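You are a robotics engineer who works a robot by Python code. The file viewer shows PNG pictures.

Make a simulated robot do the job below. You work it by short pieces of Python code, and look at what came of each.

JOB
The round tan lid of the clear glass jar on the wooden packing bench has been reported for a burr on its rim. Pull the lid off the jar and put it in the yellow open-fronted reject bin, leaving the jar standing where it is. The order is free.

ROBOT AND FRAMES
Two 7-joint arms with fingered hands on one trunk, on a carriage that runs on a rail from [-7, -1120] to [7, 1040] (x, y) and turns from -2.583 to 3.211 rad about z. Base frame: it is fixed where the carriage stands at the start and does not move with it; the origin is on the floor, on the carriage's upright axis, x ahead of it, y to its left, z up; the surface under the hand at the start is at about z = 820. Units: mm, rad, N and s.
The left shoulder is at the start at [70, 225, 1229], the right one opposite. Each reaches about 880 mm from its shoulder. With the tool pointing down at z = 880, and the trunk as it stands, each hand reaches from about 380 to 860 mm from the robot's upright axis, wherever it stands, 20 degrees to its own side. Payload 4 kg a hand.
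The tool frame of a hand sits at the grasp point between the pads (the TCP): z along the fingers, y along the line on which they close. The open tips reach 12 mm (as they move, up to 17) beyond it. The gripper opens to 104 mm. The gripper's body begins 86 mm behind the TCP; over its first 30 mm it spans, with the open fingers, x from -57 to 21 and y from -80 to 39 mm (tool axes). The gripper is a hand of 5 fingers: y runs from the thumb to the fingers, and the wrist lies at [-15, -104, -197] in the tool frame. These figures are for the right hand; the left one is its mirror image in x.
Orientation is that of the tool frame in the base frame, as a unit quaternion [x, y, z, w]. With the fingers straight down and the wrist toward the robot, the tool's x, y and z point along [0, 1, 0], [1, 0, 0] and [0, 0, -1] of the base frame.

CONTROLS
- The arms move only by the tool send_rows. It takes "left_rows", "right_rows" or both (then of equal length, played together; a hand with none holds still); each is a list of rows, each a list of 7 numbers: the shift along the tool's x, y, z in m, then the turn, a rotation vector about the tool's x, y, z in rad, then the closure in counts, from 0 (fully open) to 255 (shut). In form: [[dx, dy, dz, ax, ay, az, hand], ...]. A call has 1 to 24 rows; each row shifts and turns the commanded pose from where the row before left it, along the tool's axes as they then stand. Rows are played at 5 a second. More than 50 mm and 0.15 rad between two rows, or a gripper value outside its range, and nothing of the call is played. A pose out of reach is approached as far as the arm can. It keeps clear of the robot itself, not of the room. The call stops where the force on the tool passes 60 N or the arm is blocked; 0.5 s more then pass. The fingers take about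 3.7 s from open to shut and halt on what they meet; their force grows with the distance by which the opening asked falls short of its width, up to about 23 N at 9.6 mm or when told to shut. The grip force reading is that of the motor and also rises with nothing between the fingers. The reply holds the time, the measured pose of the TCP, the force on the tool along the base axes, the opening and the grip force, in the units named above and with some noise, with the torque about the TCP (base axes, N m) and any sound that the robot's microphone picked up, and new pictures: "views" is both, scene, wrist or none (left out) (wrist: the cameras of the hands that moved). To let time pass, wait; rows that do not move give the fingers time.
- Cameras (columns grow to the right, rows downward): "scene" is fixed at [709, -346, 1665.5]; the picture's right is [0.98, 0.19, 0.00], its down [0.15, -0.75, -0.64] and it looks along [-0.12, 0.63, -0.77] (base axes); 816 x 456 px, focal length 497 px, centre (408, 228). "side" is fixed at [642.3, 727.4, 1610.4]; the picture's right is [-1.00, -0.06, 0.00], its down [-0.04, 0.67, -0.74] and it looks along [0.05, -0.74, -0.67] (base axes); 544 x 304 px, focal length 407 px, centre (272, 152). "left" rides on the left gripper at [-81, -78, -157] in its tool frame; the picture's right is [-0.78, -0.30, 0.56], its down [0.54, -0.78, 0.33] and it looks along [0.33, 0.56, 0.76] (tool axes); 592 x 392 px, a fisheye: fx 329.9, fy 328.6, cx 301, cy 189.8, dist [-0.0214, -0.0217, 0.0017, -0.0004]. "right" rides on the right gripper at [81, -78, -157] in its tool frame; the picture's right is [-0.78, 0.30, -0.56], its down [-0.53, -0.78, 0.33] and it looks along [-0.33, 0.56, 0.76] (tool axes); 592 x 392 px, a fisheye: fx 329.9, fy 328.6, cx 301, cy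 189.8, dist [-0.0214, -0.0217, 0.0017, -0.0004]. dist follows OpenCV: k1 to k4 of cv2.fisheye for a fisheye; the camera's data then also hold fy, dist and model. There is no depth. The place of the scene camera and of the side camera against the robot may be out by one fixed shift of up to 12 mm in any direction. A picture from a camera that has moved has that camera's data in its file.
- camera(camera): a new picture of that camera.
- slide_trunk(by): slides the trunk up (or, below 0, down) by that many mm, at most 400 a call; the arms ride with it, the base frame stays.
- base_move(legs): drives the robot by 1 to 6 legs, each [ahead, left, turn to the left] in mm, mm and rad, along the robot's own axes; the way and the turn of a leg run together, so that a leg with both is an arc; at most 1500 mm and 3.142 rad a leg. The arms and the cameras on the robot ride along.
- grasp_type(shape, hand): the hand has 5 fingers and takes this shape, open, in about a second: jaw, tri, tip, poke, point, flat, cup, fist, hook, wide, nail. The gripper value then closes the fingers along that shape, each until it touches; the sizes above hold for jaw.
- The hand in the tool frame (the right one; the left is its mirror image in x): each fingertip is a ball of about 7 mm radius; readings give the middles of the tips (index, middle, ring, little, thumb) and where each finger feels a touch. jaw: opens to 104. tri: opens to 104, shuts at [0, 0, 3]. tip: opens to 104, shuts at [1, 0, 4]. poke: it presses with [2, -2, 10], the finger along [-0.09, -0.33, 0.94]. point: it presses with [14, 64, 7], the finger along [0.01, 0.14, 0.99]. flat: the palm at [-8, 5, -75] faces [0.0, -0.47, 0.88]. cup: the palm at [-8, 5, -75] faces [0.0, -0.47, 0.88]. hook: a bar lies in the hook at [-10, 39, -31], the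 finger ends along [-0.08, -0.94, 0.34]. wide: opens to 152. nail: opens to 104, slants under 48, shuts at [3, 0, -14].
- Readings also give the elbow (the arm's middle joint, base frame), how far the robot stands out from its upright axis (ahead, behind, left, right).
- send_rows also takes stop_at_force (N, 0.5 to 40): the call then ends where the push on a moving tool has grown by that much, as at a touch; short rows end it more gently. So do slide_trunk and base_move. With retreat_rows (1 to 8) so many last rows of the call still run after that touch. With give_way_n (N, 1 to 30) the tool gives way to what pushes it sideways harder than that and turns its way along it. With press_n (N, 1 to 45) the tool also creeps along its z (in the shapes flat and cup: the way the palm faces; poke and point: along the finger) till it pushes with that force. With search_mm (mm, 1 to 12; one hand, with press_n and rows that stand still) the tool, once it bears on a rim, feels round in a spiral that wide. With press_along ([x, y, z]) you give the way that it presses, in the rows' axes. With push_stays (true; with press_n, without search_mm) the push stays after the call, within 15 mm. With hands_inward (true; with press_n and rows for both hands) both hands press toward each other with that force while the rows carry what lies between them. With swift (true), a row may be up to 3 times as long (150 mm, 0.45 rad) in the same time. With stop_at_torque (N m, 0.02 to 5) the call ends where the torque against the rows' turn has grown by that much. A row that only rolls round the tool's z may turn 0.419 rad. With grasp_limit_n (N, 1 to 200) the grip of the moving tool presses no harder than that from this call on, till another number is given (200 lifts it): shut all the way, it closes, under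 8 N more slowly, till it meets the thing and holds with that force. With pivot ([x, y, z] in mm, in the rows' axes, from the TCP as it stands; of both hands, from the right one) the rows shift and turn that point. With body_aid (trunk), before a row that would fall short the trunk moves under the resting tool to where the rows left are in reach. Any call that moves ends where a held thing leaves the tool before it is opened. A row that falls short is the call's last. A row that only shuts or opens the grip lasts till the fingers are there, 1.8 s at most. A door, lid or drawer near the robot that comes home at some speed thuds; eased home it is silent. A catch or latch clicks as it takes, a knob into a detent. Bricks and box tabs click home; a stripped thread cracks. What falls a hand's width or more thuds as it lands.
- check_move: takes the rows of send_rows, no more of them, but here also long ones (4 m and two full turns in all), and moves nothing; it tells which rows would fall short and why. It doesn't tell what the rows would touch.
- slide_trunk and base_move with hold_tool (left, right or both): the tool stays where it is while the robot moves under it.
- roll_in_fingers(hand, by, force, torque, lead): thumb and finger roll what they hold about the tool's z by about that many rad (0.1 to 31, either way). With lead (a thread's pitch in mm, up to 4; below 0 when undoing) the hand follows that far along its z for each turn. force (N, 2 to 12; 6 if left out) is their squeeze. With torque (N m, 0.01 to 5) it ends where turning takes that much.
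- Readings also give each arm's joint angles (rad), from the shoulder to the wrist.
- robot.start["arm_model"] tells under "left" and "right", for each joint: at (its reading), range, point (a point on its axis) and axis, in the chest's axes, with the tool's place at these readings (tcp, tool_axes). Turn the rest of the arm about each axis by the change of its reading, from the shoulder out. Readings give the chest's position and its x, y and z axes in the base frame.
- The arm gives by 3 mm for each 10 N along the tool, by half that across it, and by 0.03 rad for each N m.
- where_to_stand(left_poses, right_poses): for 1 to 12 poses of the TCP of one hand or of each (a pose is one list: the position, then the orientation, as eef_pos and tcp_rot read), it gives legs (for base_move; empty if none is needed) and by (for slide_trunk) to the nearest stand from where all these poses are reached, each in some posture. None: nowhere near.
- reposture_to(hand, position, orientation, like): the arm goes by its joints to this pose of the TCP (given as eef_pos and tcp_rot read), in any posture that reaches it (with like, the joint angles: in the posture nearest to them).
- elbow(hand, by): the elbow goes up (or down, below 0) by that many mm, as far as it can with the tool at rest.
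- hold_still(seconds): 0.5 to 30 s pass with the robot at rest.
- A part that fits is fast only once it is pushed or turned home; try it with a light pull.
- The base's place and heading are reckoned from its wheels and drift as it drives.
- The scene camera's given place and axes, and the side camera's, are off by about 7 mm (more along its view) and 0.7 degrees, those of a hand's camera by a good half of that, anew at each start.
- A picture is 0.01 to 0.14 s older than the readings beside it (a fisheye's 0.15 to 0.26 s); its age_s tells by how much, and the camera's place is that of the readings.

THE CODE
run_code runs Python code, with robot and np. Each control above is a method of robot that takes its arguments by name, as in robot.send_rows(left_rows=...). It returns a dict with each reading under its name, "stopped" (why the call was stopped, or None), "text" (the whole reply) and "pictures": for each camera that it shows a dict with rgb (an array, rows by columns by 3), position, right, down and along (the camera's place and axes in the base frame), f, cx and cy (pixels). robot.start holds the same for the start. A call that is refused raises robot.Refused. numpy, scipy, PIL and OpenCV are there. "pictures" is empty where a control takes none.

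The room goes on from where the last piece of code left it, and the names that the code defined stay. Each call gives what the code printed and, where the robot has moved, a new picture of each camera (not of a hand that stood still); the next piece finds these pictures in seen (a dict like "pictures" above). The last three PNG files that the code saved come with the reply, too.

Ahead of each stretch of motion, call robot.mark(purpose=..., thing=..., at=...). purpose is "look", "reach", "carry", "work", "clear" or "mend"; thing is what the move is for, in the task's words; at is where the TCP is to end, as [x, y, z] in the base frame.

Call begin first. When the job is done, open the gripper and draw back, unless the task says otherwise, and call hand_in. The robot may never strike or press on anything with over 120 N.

Request:
begin()

```text
The code runs in /workdir/runs/start0.
clock: 0.0
left_eef_pos: [471.3, 396.5, 1205.4]
left_tcp_rot: [0.707, 0.708, 0.0, 0.0]
left_contact_force: [-0.4, 0.1, -0.5]
left_torque: [-0.02, -0.01, -0.03]
left_grip_width: 103.3
left_finger_force: 0.0
left_shape: jaw
left_fingertips: [[-6.7, 58.2, 3.0], [10.8, 59.5, 3.9], [28.1, 59.1, 0.1], [42.1, 57.4, -18.2], [-0.3, -59.0, 1.7]]
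left_joint angles: [0.997, 1.253, -0.279, 2.0, 1.332, -1.77, 0.504]
left_elbow: [174.8, 546.6, 1187.0]
right_eef_pos: [530.8, -32.6, 1148.0]
right_tcp_rot: [0.707, 0.707, 0.0, 0.0]
right_contact_force: [-0.5, 0.5, -0.1]
right_torque: [0.01, -0.01, -0.03]
right_grip_width: 103.6
right_finger_force: 0.2
right_shape: jaw
right_fingertips: [[5.8, 58.4, 2.7], [-10.8, 59.2, 3.6], [-28.5, 59.0, -0.7], [-43.1, 57.3, -19.3], [-0.4, -58.8, 1.7]]
right_joint angles: [1.478, 0.386, -1.103, 1.911, -2.189, 1.887, -1.881]
right_elbow: [390.6, -334.4, 1210.1]
trunk travel left (down, up): [-724.0, 216.0]
robot x, y, heading: [-1.5, -0.3, 0.003]
stands out: [606.0, 228.0, 1260.0, 1341.0]
chest position: [-0.1, 0.1, 1229.3]
chest axes: [[1.0, 0.0, 0.0], [0.0, 1.0, 0.0], [0.0, 0.0, 1.0]]
at 0 s; pictures: scene, right, left, side
```

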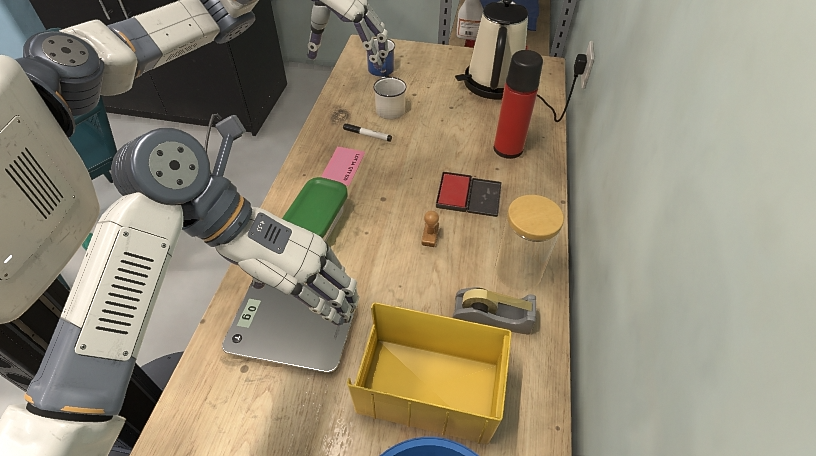

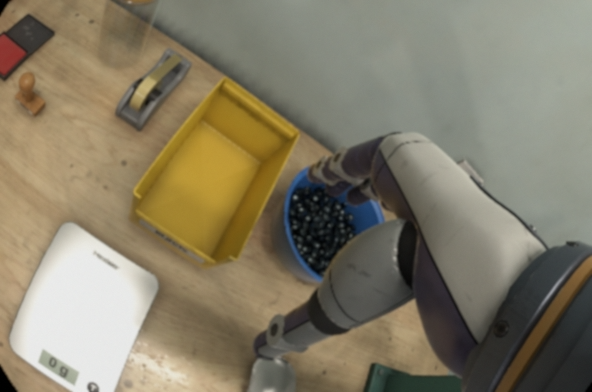

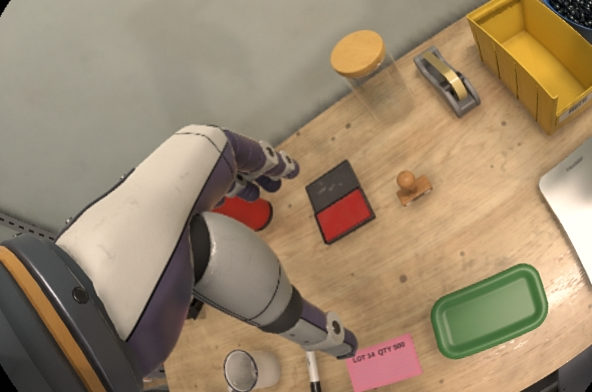

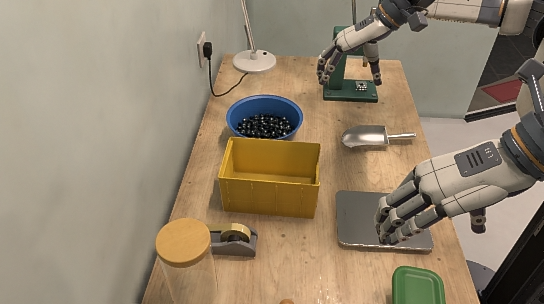

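```python
import numpy as np, cv2
from PIL import Image
S=robot.start
print(S.keys())
for k,p in S['pictures'].items():
    print(k,{a:(b if a!='rgb' else b.shape) for a,b in p.items()})
print(S['arm_model'])
def crop(p,x0,y0,x1,y1,s,name):
    im=Image.fromarray(p['rgb'][y0:y1,x0:x1]).resize(((x1-x0)*s,(y1-y0)*s),Image.BICUBIC); im.save(name)
P=S['pictures']
crop(P['scene'],440,170,600,350,6,'a.png')
crop(P['side'],130,190,290,304,6,'b.png')
crop(P['left'],310,10,490,150,6,'c.png')
```

```text
dict_keys(['stopped', 'text', 'clock', 'left_eef_pos', 'left_tcp_rot', 'left_contact_force', 'left_torque', 'left_grip_width', 'left_finger_force', 'left_shape', 'left_fingertips', 'left_joint angles', 'left_elbow', 'right_eef_pos', 'right_tcp_rot', 'right_contact_force', 'right_torque', 'right_grip_width', 'right_finger_force', 'right_shape', 'right_fingertips', 'right_joint angles', 'right_elbow', 'trunk travel left (down, up)', 'robot x, y, heading', 'stands out', 'chest position', 'chest axes', 'pictures', 'arm_model'])
scene {'position': array([ 709. , -346. , 1665.5]), 'right': array([0.9819, 0.1896, 0.    ]), 'down': array([ 0.1456, -0.7543, -0.6401]), 'along': array([-0.1213,  0.6285, -0.7683]), 'f': 496.8, 'cx': 408.0, 'cy': 228.0, 'age_s': 0.023, 'rgb': (456, 816, 3)}
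right {'position': array([ 452.9,   48.5, 1303.7]), 'right': array([ 0.2961, -0.7763,  0.5565]), 'down': array([-0.7762, -0.5351, -0.3334]), 'along': array([ 0.5566, -0.3332, -0.761 ]), 'f': 329.9, 'cx': 301.0, 'cy': 189.8, 'fy': 328.6, 'dist': array([-0.0214, -0.0217,  0.0017, -0.0004]), 'model': 'fisheye', 'age_s': 0.185, 'rgb': (392, 592, 3)}
left {'position': array([ 392.6,  315.1, 1363.7]), 'right': array([-0.2972, -0.7756, -0.5568]), 'down': array([-0.7767,  0.5356, -0.3313]), 'along': array([ 0.5552,  0.334 , -0.7616]), 'f': 329.9, 'cx': 301.0, 'cy': 189.8, 'fy': 328.6, 'dist': array([-0.0214, -0.0217,  0.0017, -0.0004]), 'model': 'fisheye', 'age_s': 0.224, 'rgb': (392, 592, 3)}
side {'position': array([ 642.3,  727.4, 1610.4]), 'right': array([-0.998 , -0.0632,  0.    ]), 'down': array([-0.0422,  0.6666, -0.7442]), 'along': array([ 0.047 , -0.7427, -0.6679]), 'f': 407.4, 'cx': 272.0, 'cy': 152.0, 'age_s': 0.039, 'rgb': (304, 544, 3)}
{'left': {'at': [0.99606, 1.25367, -0.27943, 1.9998, 1.33204, -1.77011, 0.5037], 'range': [[-1.15192, 2.96706], [-0.40143, 2.56563], [-2.56563, 2.56563], [0.03491, 2.51327], [-2.86234, 2.86234], [-2.00713, 2.00713], [-3.00197, 3.00197]], 'point': [[70.0, 155.0, 0.0], [70.0, 225.0, 0.0], [96.7, 321.9, -17.3], [173.8, 546.3, -44.3], [242.7, 514.4, 27.2], [366.0, 411.4, 174.0], [399.1, 411.4, 130.1]], 'axis': [[0.0, -1.0, 0.0], [0.5436, 0.0, 0.8394], [-0.2617, -0.9502, 0.1695], [0.6167, -0.2997, -0.7279], [-0.5663, 0.4735, -0.6747], [-0.3855, -0.8756, -0.2909], [-0.6019, -0.0003, 0.7985]], 'slides': [False, False, False, False, False, False, False], 'tcp': [470.4, 396.5, -23.2], 'tool_axes': [[0.0001, 1.0, 0.0004], [1.0, -0.0001, 0.0002], [0.0002, 0.0004, -1.0]]}, 'right': {'at': [1.47882, 0.38502, -1.10305, 1.91166, -2.18934, 1.88618,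 -1.88094], 'range': [[-1.15192, 2.96706], [-0.40143, 2.56563], [-2.56563, 2.56563], [0.03491, 2.51327], [-2.86234, 2.86234], [-2.00713, 2.00713], [-3.00197, 3.00197]], 'point': [[70.0, -155.0, 0.0], [70.0, -225.0, 0.0], [164.1, -263.3, -8.7], [391.3, -336.2, -20.6], [415.8, -245.0, 23.9], [425.6, -48.0, 115.8], [458.7, -48.0, 71.9]], 'axis': [[0.0, -1.0, 0.0], [-0.0918, 0.0, -0.9958], [0.9229, -0.3756, -0.0851], [-0.0867, -0.4178, 0.9044], [0.0452, 0.9052, 0.4225], [-0.7606, 0.3054, -0.5729], [0.6017, 0.0001, -0.7987]], 'slides': [False, False, False, False, False, False, False], 'tcp': [530.0, -33.0, -81.4], 'tool_axes': [[0.0001, 1.0, 0.0002], [1.0, -0.0001, -0.0002], [-0.0002, 0.0002, -1.0]]}}
at 0 s; pictures: a.png, b.png, c.png
```

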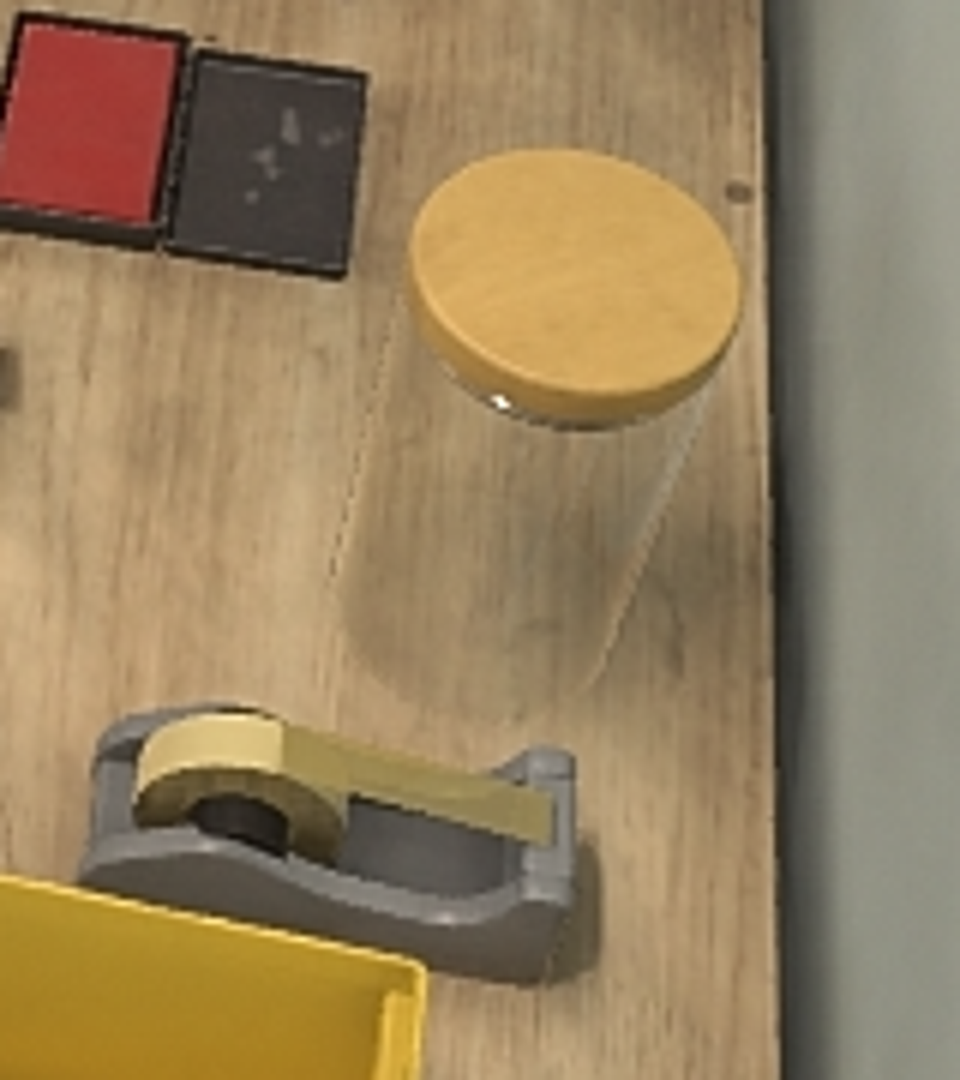

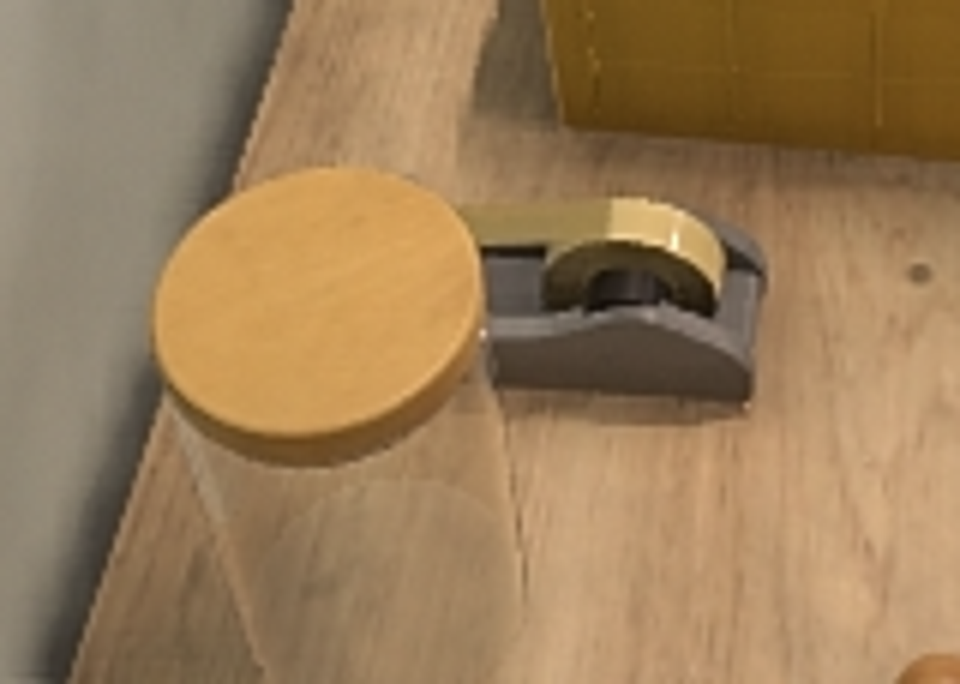

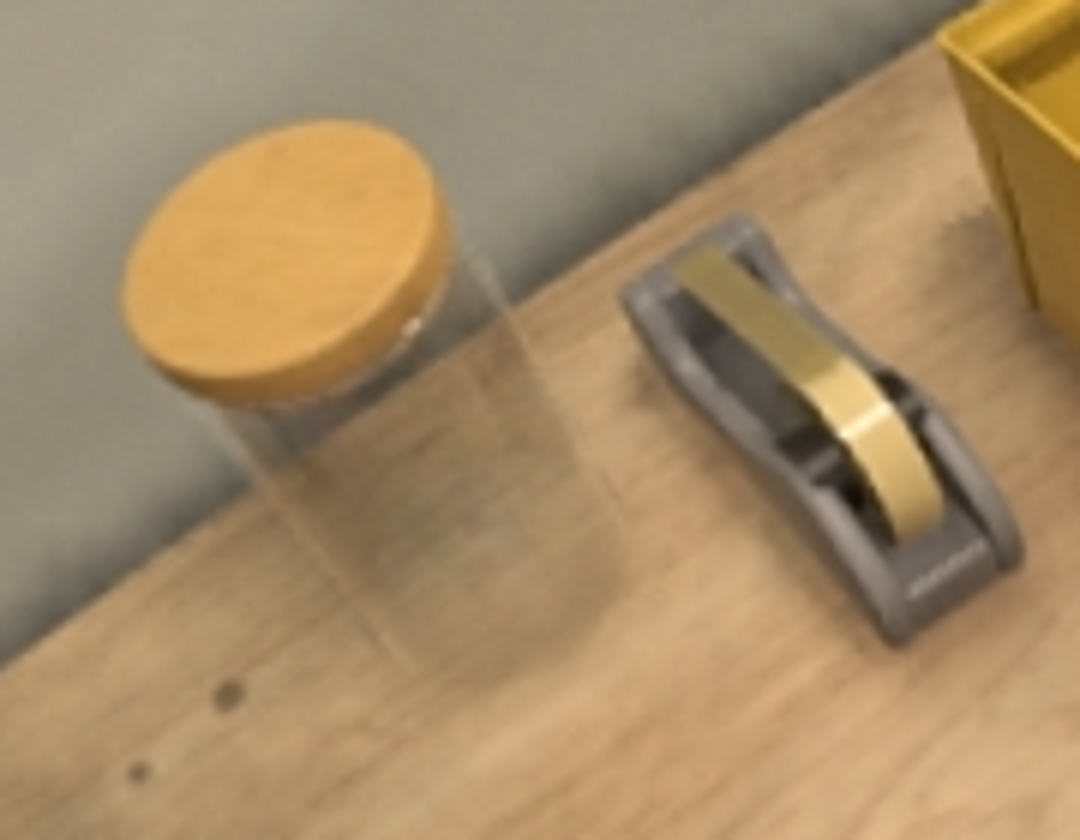

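```python
from scipy.optimize import least_squares
from scipy.spatial.transform import Rotation as R
def ray(p,u,v):
    if p.get('model')=='fisheye':
        K=np.array([[p['f'],0,p['cx']],[0,p['fy'],p['cy']],[0,0,1.]])
        xy=cv2.fisheye.undistortPoints(np.array([[[u,v]]],float),K,np.array(p['dist']))[0,0]
    else: xy=[(u-p['cx'])/p['f'],(v-p['cy'])/p['f']]
    d=xy[0]*np.array(p['right'])+xy[1]*np.array(p['down'])+np.array(p['along'])
    return np.array(p['position']),d/np.linalg.norm(d)
def proj(p,X):
    X=np.atleast_2d(X)-np.array(p['position'])
    c=np.stack([X@p['right'],X@p['down'],X@p['along']],1)
    if p.get('model')=='fisheye':
        r=np.hypot(c[:,0],c[:,1]); th=np.arctan2(r,c[:,2]); k=p['dist']
        td=th*(1+k[0]*th**2+k[1]*th**4+k[2]*th**6+k[3]*th**8)
        return np.stack([p['cx']+p['f']*td*c[:,0]/r,p['cy']+p['fy']*td*c[:,1]/r],1)
    return np.stack([p['cx']+p['f']*c[:,0]/c[:,2],p['cy']+p['f']*c[:,1]/c[:,2]],1)
def tri(obs):
    A=np.zeros((3,3));b=np.zeros(3)
    rs=[ray(*o) for o in obs]
    for o,d in rs:
        M=np.eye(3)-np.outer(d,d);A+=M;b+=M@o
    X=np.linalg.solve(A,b)
    return X,[round(float(np.linalg.norm(np.cross(X-o,d))),1) for o,d in rs]
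def onz(p,u,v,z):
    o,d=ray(p,u,v);return o+d*(z-o[2])/d[2]
sc,sd,lf,rt=P['scene'],P['side'],P['left'],P['right']
o=[(sc,440+576/6,170+270/6),(sd,130+317/6,190+300/6),(lf,310+282/6,10+248/6)]
print('lid',tri(o),tri(o[:2]),tri(o[1:]),tri([o[0],o[2]]))
print('base', onz(sc,440+475/6,170+620/6,820), onz(lf,310+500/6,10+590/6,820))
# knots, ink pad corners
print('knot',tri([(sc,440+738/6,170+192/6),(lf,310+228/6,10+694/6)]))
print('knot2',tri([(sd,130+918/6,190+272/6),(rt,124,162)]))
crop(P['scene'],330,280,550,456,5,'a.png')
crop(P['side'],200,120,340,230,6,'b.png')
crop(P['right'],80,0,330,280,4,'c.png')
```

```text
lid (array([831.36091196, 287.04641308, 990.10406062]), [8.4, 3.7, 5.9]) (array([830.12233028, 286.60699176, 985.22733815]), [5.3, 5.3]) (array([834.69330639, 289.24229427, 992.86966172]), [2.1, 2.1]) (array([827.57245432, 284.42952013, 993.85806452]), [6.6, 6.6])
base [823.2402582  269.78069394 820.        ] [826.92896334 292.73187687 820.        ]
knot (array([873.31132408, 411.60813696, 857.17456133]), [39.3, 39.3])
knot2 (array([656.73350413, 134.97227493, 814.52184232]), [3.8, 3.8])
at 0 s; pictures: a.png, b.png, c.png
```

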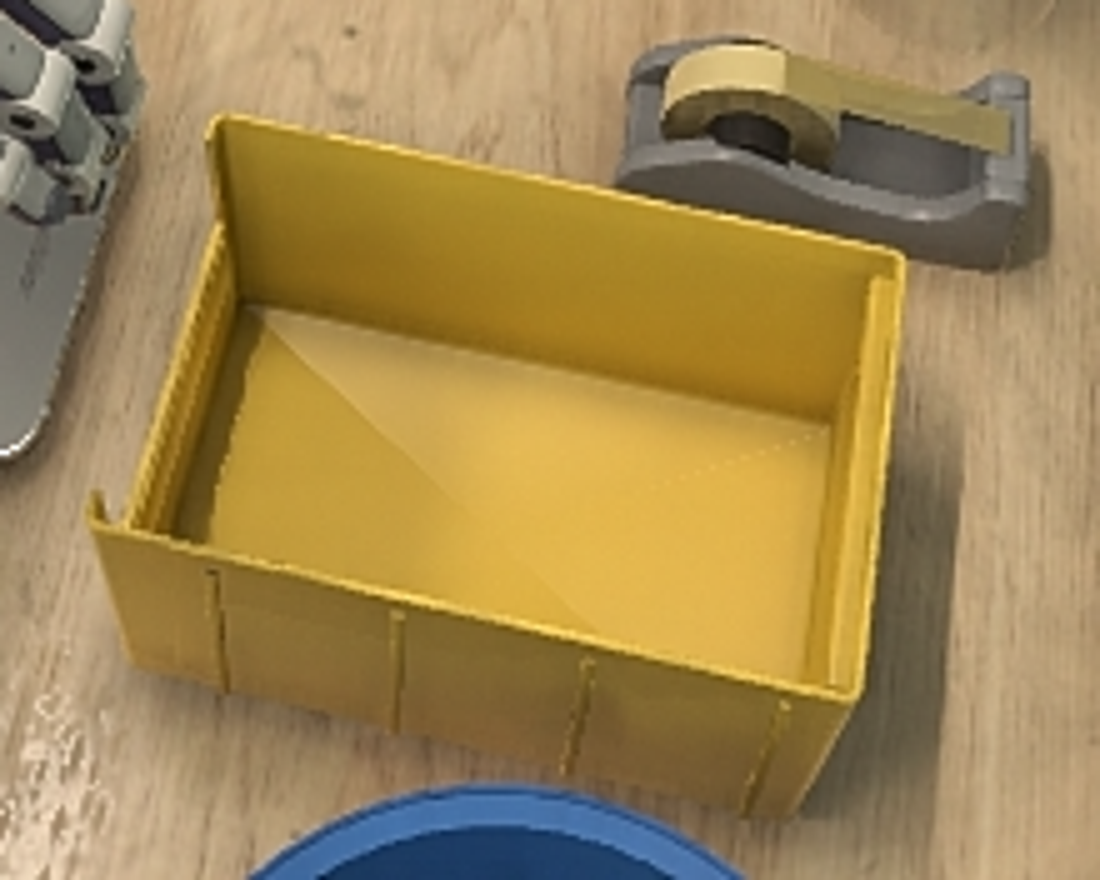

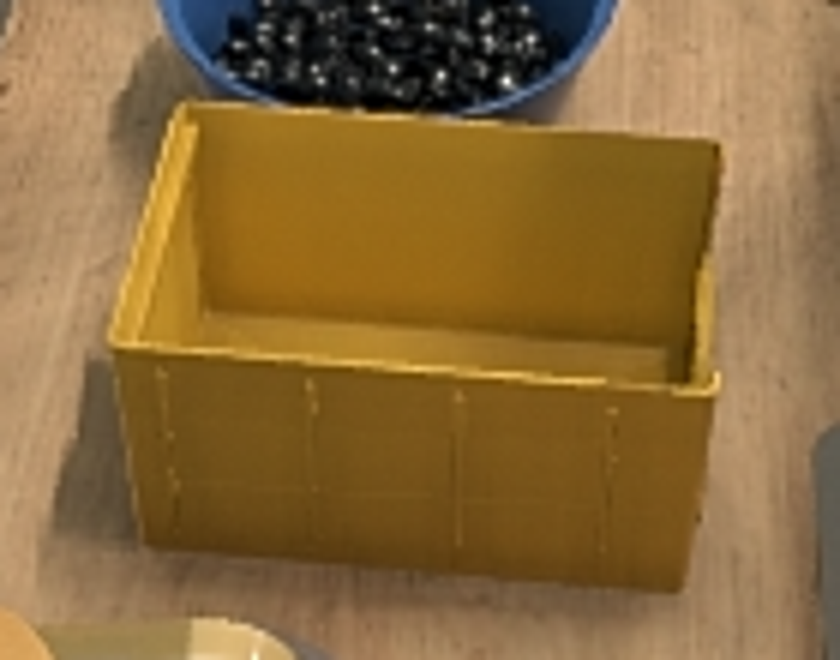

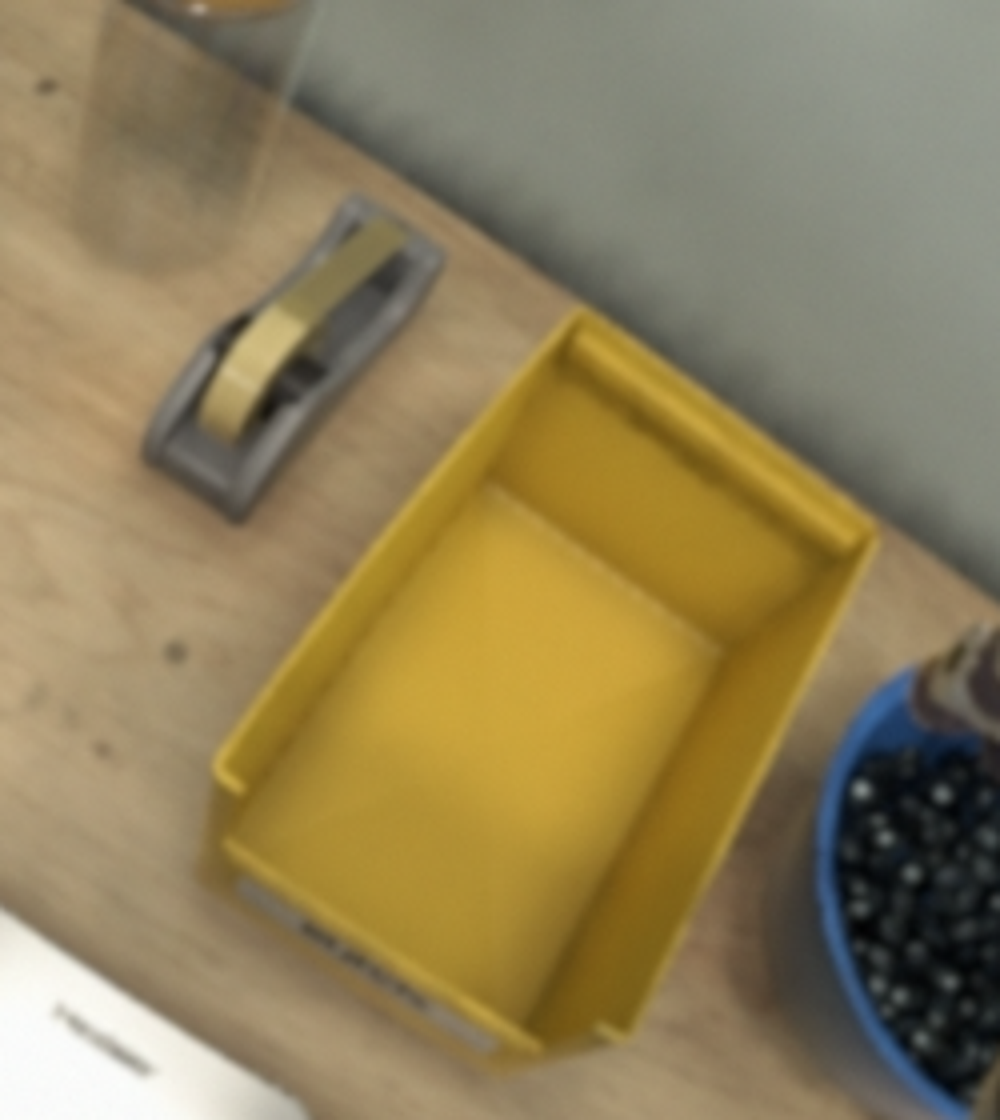

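```python
crop(P['scene'],270,60,600,300,4,'a.png')
crop(P['left'],280,0,592,392,4,'b.png')
crop(P['right'],0,0,300,392,4,'c.png')
```

```text
at 0 s; pictures: a.png, b.png, c.png
```

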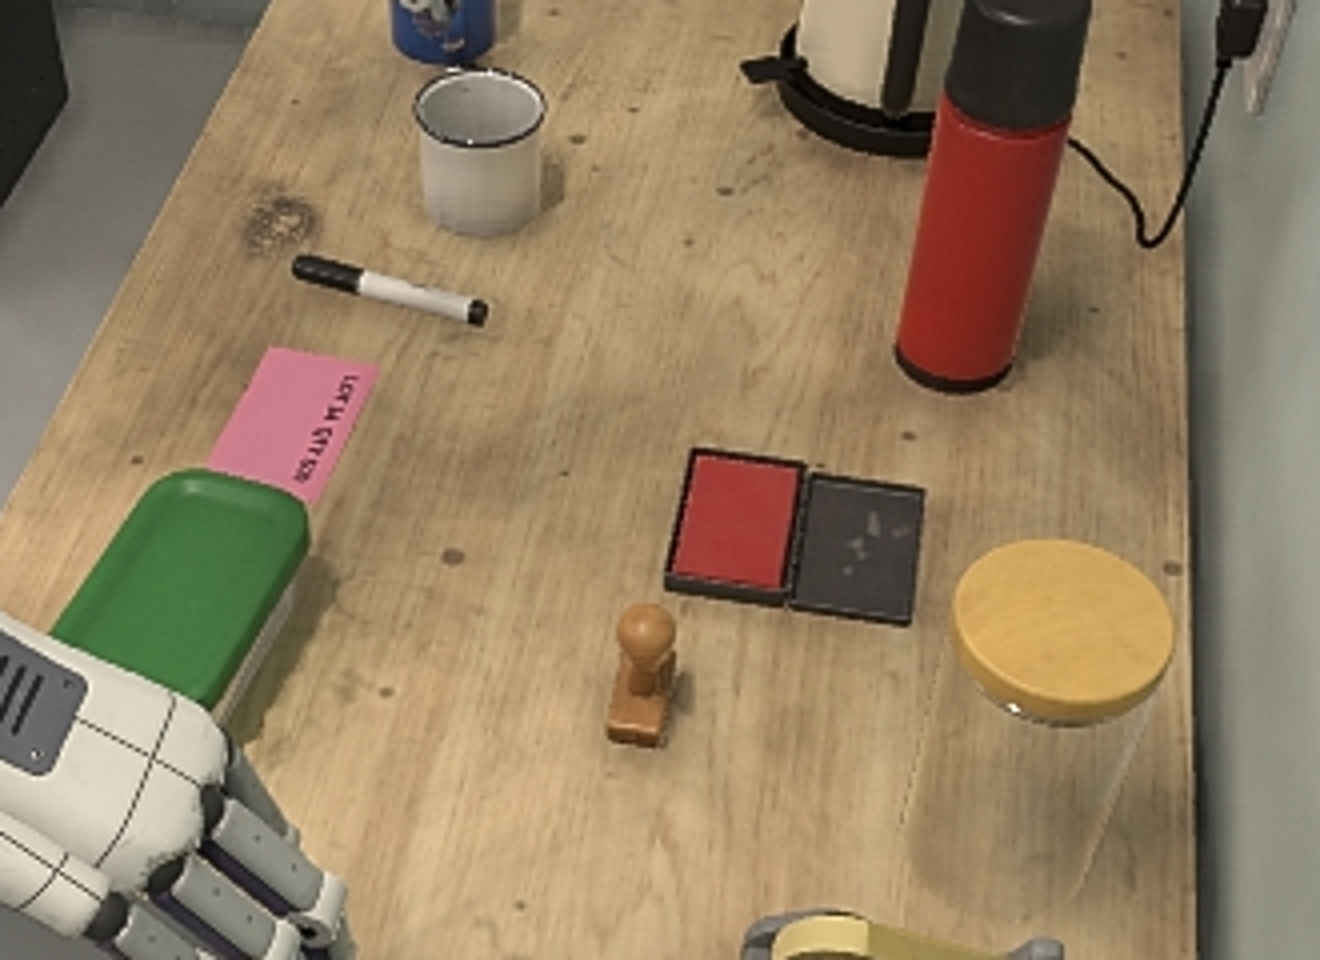

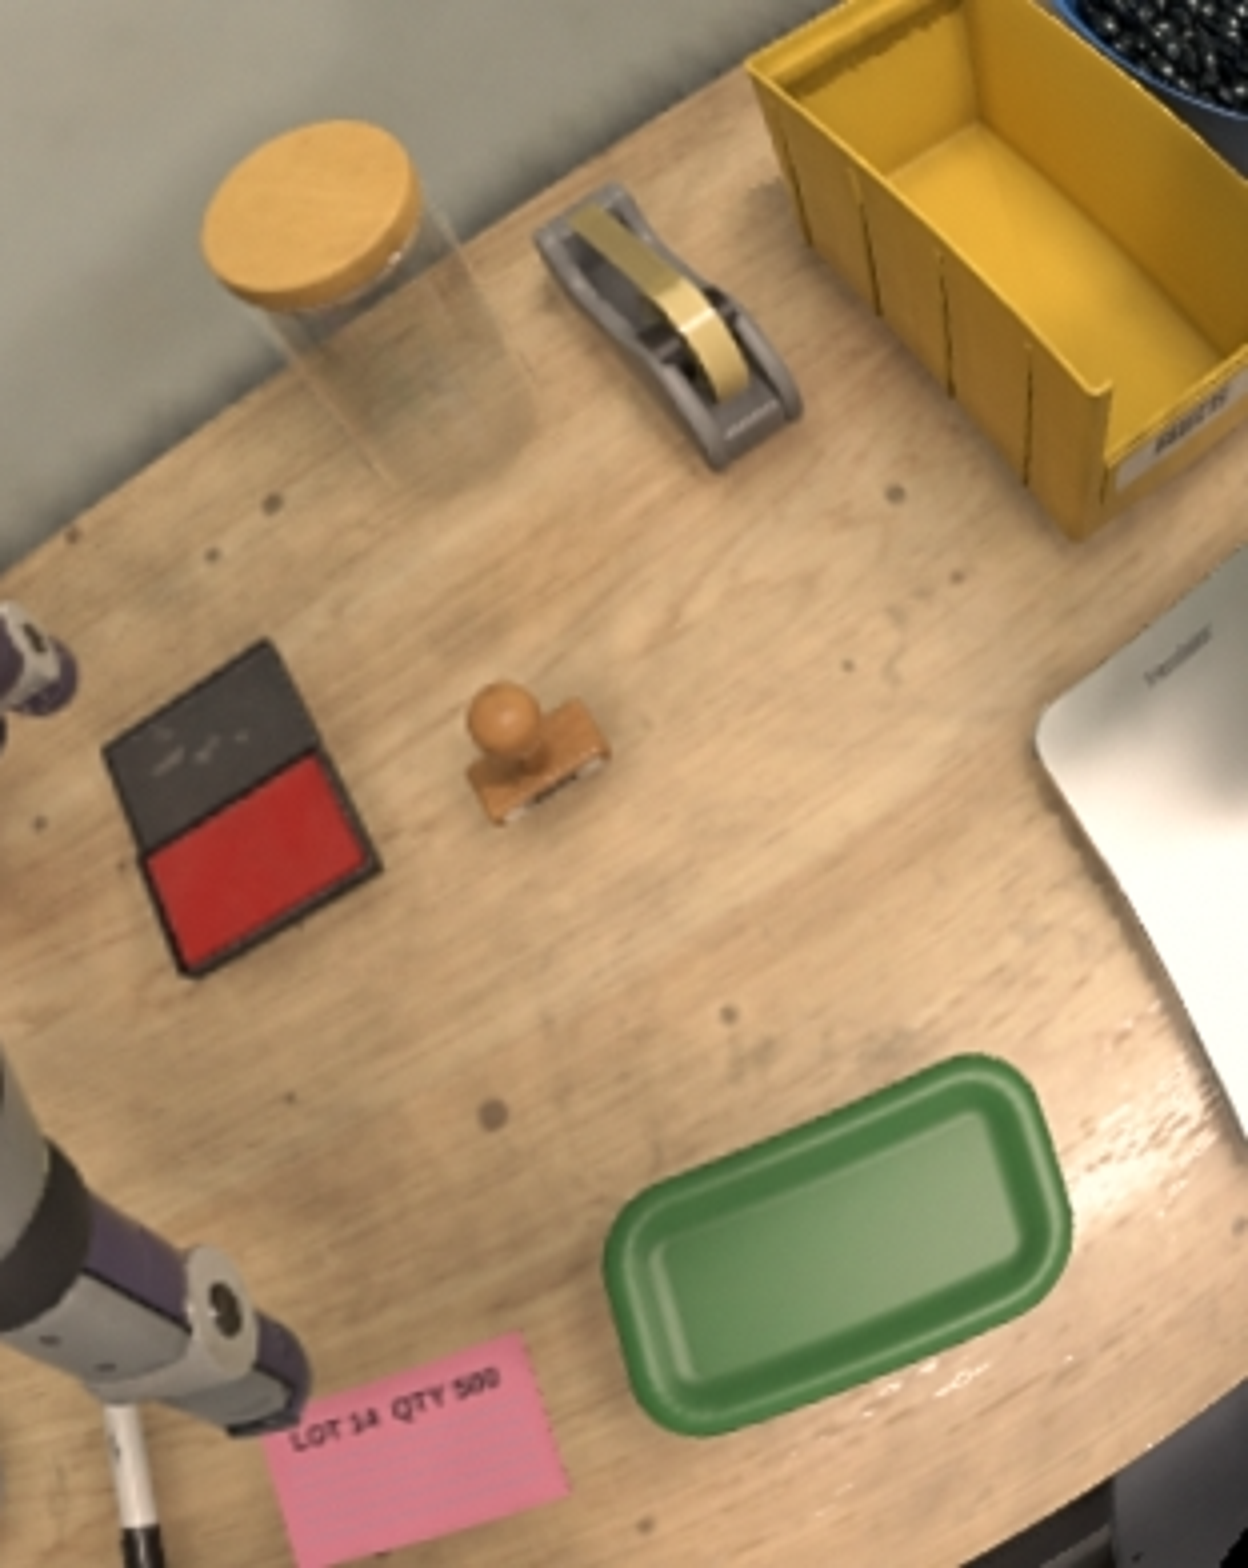

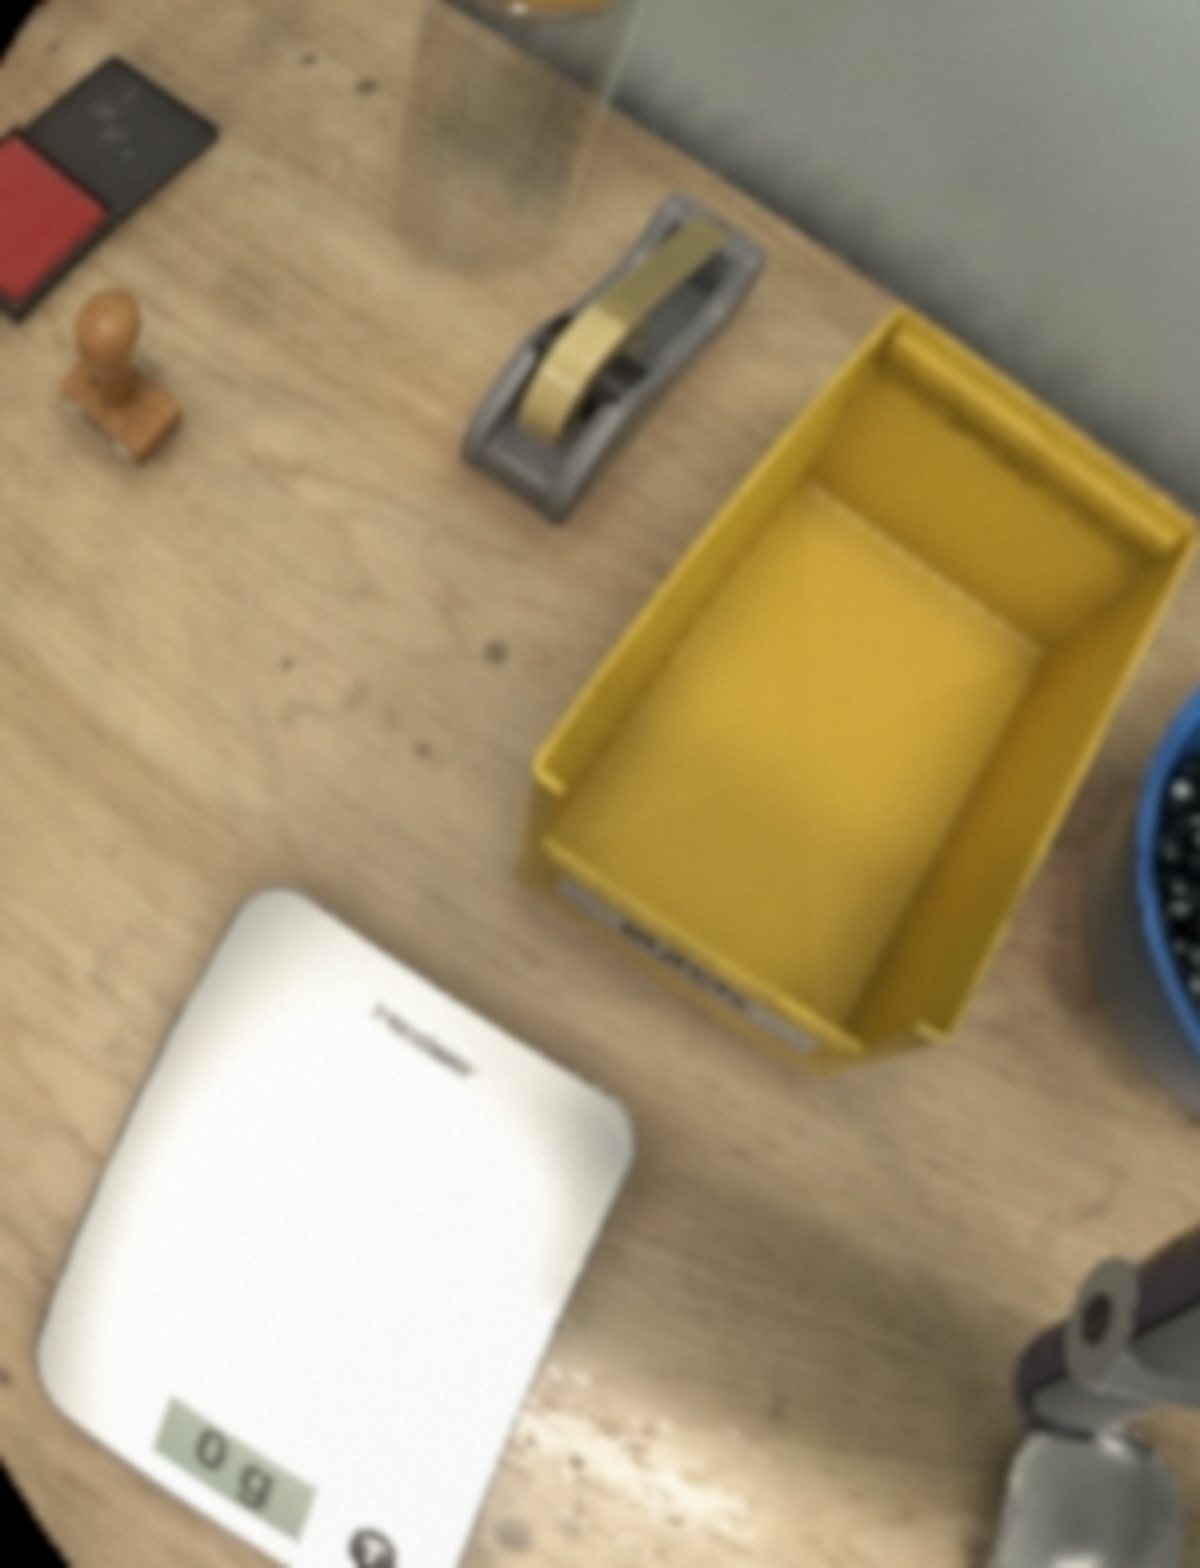

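```python
def A_(x,y): return ('scene',270+x/4,60+y/4)
def L_(x,y): return ('left',280+x/4,y/4)
def R_(x,y): return ('right',x/4,y/4)
def A5(x,y): return ('scene',330+x/5,280+y/5)
def D6(x,y): return ('side',200+x/6,120+y/6)
def D1(x,y): return ('side',130+x/6,190+y/6)
pts={
'k_big':([A_(452,556),L_(493,1114)],1),
'k2':([A_(386,692),L_(729,1014)],1),
'k3':([A_(137,460),L_(645,1524)],1),
'k4':([A_(908,436),L_(40,823)],1),
'k5':([A_(1172,568),L_(72,536)],1),
'k6':([A_(565,473),L_(290,1098)],1),
'k7':([A_(520,905),L_(848,665),R_(287,662)],1),
'k8':([L_(896,493),R_(496,652),D1(918,272)],1),
'k9':([L_(957,577),R_(422,749)],1),
'k10':([L_(272,503),R_(366,86)],1),
'k11':([L_(212,554),R_(308,60)],1),
'ink1':([A_(911,624),L_(268,637),R_(220,132)],0),
'ink2':([A_(925,487),L_(100,750),R_(114,55)],0),
'stamp':([A_(646,631),L_(504,716),R_(108,320)],0),
'binBL':([A5(903,256),L_(749,65),R_(900,310),D6(111,344)],0),
'binBR':([A5(858,697),R_(1197,528),D6(182,103)],0),
'binFL':([A5(216,118),L_(1098,394),R_(538,770),D6(717,392)],0),
'binFR':([A5(92,526),R_(946,1040),D6(720,143)],0),
'binflBR':([L_(978,122),R_(1042,652),D6(205,312)],0),
'binflBL':([A5(832,424),R_(810,483)],0),
'lid':([('scene',440+576/6,170+270/6),D1(317,300),('left',310+282/6,10+248/6)],0),
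}
cams=['scene','side','left','right']
def adj(p,x):
    q=dict(p); r=R.from_rotvec(x[3:6])
    q['position']=np.array(p['position'])+x[:3]
    for k in('right','down','along'): q[k]=r.apply(p[k])
    return q
names=list(pts)
X0=np.array([tri([(P[c],u,v) for c,u,v in pts[n][0]])[0] for n in names])
def res(x):
    C={c:adj(P[c],x[6*i:6*i+6]) for i,c in enumerate(cams)}
    zt=x[24]; X=x[25:].reshape(-1,3); r=[]
    for n,Xi in zip(names,X):
        for c,u,v in pts[n][0]: r+=list((proj(C[c],Xi)[0]-[u,v])/0.5)
        if pts[n][1]: r.append((Xi[2]-zt)/0.3)
    for i,c in enumerate(cams):
        s=(7,0.008) if i<2 else (2.5,0.005)
        r+=list(x[6*i:6*i+3]/s[0])+list(x[6*i+3:6*i+6]/s[1])
    r.append((zt-820)/5)
    return np.array(r)
sol=least_squares(res,np.r_[np.zeros(24),820,X0.ravel()],x_scale='jac')
np.set_printoptions(precision=3,suppress=True)
print(sol.cost, sol.x[:24].reshape(4,6), sol.x[24])
cov=np.linalg.inv(sol.jac.T@sol.jac); sdv=np.sqrt(np.diag(cov))
for n,Xi,s in zip(names,sol.x[25:].reshape(-1,3),sdv[25:].reshape(-1,3)): print(n,Xi.round(1),s.round(1))
C={c:adj(P[c],sol.x[6*i:6*i+6]) for i,c in enumerate(cams)}
camx={c:sol.x[6*i:6*i+6] for i,c in enumerate(cams)}
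```

```text
115.62246480616905 [[-10.752   5.265   0.499   0.004  -0.033  -0.001]
 [  0.228  -2.757  -1.961  -0.005  -0.001   0.009]
 [  3.84    2.115   0.389  -0.004   0.002   0.002]
 [ -2.497  -2.435   0.781   0.006  -0.006   0.002]] 816.0679344428517
k_big [518.1 435.7 815.9] [2.5 2.9 3.4]
k2 [504.6 327.1 815.9] [2.4 2.5 3.4]
k3 [322.7 449.8 816.5] [2.7 3.  3.4]
k4 [773.6 592.7 816.1] [3.4 3.9 3.4]
k5 [934.7 511.6 816.1] [4.1 3.7 3.4]
k6 [569.8 518.2 815.9] [2.6 3.3 3.4]
k7 [605.2 203.6 816. ] [2.5 2.3 3.4]
k8 [659.7 133.2 816.1] [2.7 2.4 3.4]
k9 [608.7 136.  816.1] [2.5 2.4 3.4]
k10 [864.  396.5 816.1] [3.8 3.1 3.4]
k11 [858.2 439.6 816.1] [3.8 3.3 3.4]
ink1 [786.6 432.3 820.9] [3.3 3.2 3.8]
ink2 [786.6 541.3 822.4] [3.5 3.7 3.9]
stamp [645.  346.  878.9] [2.6 2.6 3.3]
binBL [812.6  73.9 942.7] [3.  2.4 2.9]
binBR [808.  -70.9 944.3] [3.1 2.7 3.1]
binFL [582.7  80.3 941.2] [2.2 2.2 2.9]
binFR [578.5 -64.8 940. ] [2.3 2.5 3.1]
binflBR [803.8 -66.7 823.4] [3.5 3.1 4.2]
binflBL [808.9  67.  826.2] [3.2 2.7 3.9]
lid [836.6 289.5 995.5] [3.1 2.4 2.7]
at 0 s; pictures: none, as the robot has not moved
```

```python
for n,Xi in zip(names,sol.x[25:].reshape(-1,3)):
    print(n,[(c,(proj(C[c],Xi)[0]-[u,v]).round(1).tolist()) for c,u,v in pts[n][0]])
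```

```text
k_big [('scene', [-0.0, -1.7]), ('left', [0.7, -0.6])]
k2 [('scene', [-0.4, -1.5]), ('left', [0.4, -0.8])]
k3 [('scene', [0.3, 4.9]), ('left', [-1.8, 1.6])]
k4 [('scene', [0.1, -0.3]), ('left', [0.2, 0.0])]
k5 [('scene', [-0.1, 0.6]), ('left', [-0.4, 0.1])]
k6 [('scene', [-0.1, -1.7]), ('left', [0.7, -0.6])]
k7 [('scene', [-0.3, -0.4]), ('left', [-0.0, -0.3]), ('right', [0.1, -0.0])]
k8 [('left', [-0.1, -0.0]), ('right', [0.2, 0.3]), ('side', [-0.1, 0.6])]
k9 [('left', [-0.2, -0.1]), ('right', [-0.0, 0.2])]
k10 [('left', [0.0, 0.0]), ('right', [0.0, -0.0])]
k11 [('left', [0.2, 0.2]), ('right', [0.1, -0.2])]
ink1 [('scene', [0.1, -0.2]), ('left', [0.3, 0.3]), ('right', [0.2, -0.1])]
ink2 [('scene', [0.1, 0.3]), ('left', [0.3, 0.1]), ('right', [-0.4, -0.5])]
stamp [('scene', [0.8, -0.9]), ('left', [0.5, 0.2]), ('right', [0.2, 0.4])]
binBL [('scene', [-0.2, 0.4]), ('left', [-0.3, -0.1]), ('right', [-0.1, -0.2]), ('side', [0.3, 0.0])]
binBR [('scene', [-0.0, -0.1]), ('right', [-0.2, 0.2]), ('side', [-0.3, -0.3])]
binFL [('scene', [0.3, -0.4]), ('left', [-0.2, 0.2]), ('right', [0.1, 0.4]), ('side', [-0.4, -0.4])]
binFR [('scene', [-0.2, 0.0]), ('right', [-0.0, -0.1]), ('side', [-0.1, 0.0])]
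binflBR [('left', [-0.6, -0.1]), ('right', [-0.0, 0.4]), ('side', [0.2, -0.1])]
binflBL [('scene', [-0.7, 0.7]), ('right', [-0.2, -1.0])]
lid [('scene', [0.2, 0.0]), ('side', [0.3, 0.1]), ('left', [-0.1, -0.1])]
at 0 s; pictures: none, as the robot has not moved
```

```python
pts.pop('k3'); names=list(pts)
X0=np.array([tri([(P[c],u,v) for c,u,v in pts[n][0]])[0] for n in names])
sol=least_squares(res,np.r_[np.zeros(24),820,X0.ravel()],x_scale='jac')
print(sol.cost, sol.x[:24].reshape(4,6), sol.x[24])
PT=dict(zip(names,sol.x[25:].reshape(-1,3)))
for n in names: print(n,PT[n].round(1))
C={c:adj(P[c],sol.x[6*i:6*i+6]) for i,c in enumerate(cams)}
camx={c:sol.x[6*i:6*i+6] for i,c in enumerate(cams)}
ZT=sol.x[24]
def circ(c,r,z,n=72):
    a=np.linspace(0,2*np.pi,n); return np.stack([c[0]+r*np.cos(a),c[1]+r*np.sin(a),np.full(n,z)],1)
def overlay(p,curves,box,s,name,dots=False):
    x0,y0,x1,y1=box
    im=np.array(Image.fromarray(p['rgb'][y0:y1,x0:x1]).resize(((x1-x0)*s,(y1-y0)*s),Image.BICUBIC))
    for cv in curves:
        uv=(proj(p,cv)-[x0,y0])*s
        for q in uv: cv2.circle(im,(int(q[0]),int(q[1])),2 if not dots else 4,(255,0,0),-1)
    Image.fromarray(im).save(name)
L=PT['lid']
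cur=[circ(L,47,L[2]),circ(L,47,L[2]-15),circ(L,45,ZT)]
overlay(C['scene'],cur,(470,180,590,310),7,'a.png')
overlay(C['side'],cur,(130,200,250,304),7,'b.png')
overlay(C['left'],cur,(315,20,435,140),7,'c.png')
# wall / bench edges
for uv in [(567,175),(568,270),(570,340),(566,100)]: print('back',onz(C['scene'],*uv,ZT))
for uv in [(270+0/4,60+510/4),(270+270/4,60),(135,450)]: print('front',onz(C['scene'],*uv,ZT))
print('thermos',onz(C['scene'],270+955/4,60+355/4,ZT))
print('tape',tri([(C['scene'],*A5(1028,78)[1:]),(C['left'],*L_(536,235)[1:]),(C['right'],*R_(672,198)[1:])]), onz(C['left'],*L_(718,470)[1:],ZT),onz(C['left'],*L_(802,415)[1:],ZT))
print('green',onz(C['left'],*L_(610,1230)[1:],880),onz(C['left'],*L_(1000,1055)[1:],880), onz(C['scene'],*A_(300,510)[1:],880))
```

```text
12.632981213335238 [[ 3.474  3.235  0.047  0.008 -0.009 -0.006]
 [ 2.855 -1.27   0.469 -0.004  0.004  0.007]
 [ 2.04   0.783 -1.899 -0.002 -0.001  0.003]
 [-2.847 -1.033  1.983  0.008 -0.003 -0.001]] 819.4030471949341
k_big [516.4 436.  819.4]
k2 [502.8 328.2 819.4]
k4 [771.2 591.4 819.4]
k5 [931.1 509.2 819.4]
k6 [568.  518.  819.4]
k7 [602.8 205.  819.4]
k8 [657.3 135.  819.4]
k9 [606.5 137.6 819.4]
k10 [860.8 396.  819.4]
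k11 [855.1 438.9 819.4]
ink1 [784.  431.7 824. ]
ink2 [784.3 540.3 825.5]
stamp [642.8 345.9 883. ]
binBL [811.4  74.5 942.3]
binBR [806.3 -70.4 943.7]
binFL [580.9  82.3 943.4]
binFR [576.3 -62.6 942. ]
binflBR [801.7 -65.1 824.1]
binflBL [805.2  67.5 827.8]
lid [837.  289.4 994.4]
back [942.387 603.153 819.403]
back [938.872 311.784 819.403]
back [939.232 148.244 819.403]
back [945.598 918.315 819.403]
front [243.923 421.035 819.403]
front [249.207 989.515 819.403]
front [ 244.535 -183.758  819.403]
thermos [796.01  673.46  819.403]
tape (array([862.481, 198.42 , 871.298]), [1.5, 0.9, 1.6]) [720.985 197.502 819.403] [719.55  145.339 819.403]
green [441.778 400.44  880.   ] [422.36  245.909 880.   ] [439.973 398.462 880.   ]
at 0 s; pictures: a.png, b.png, c.png
```

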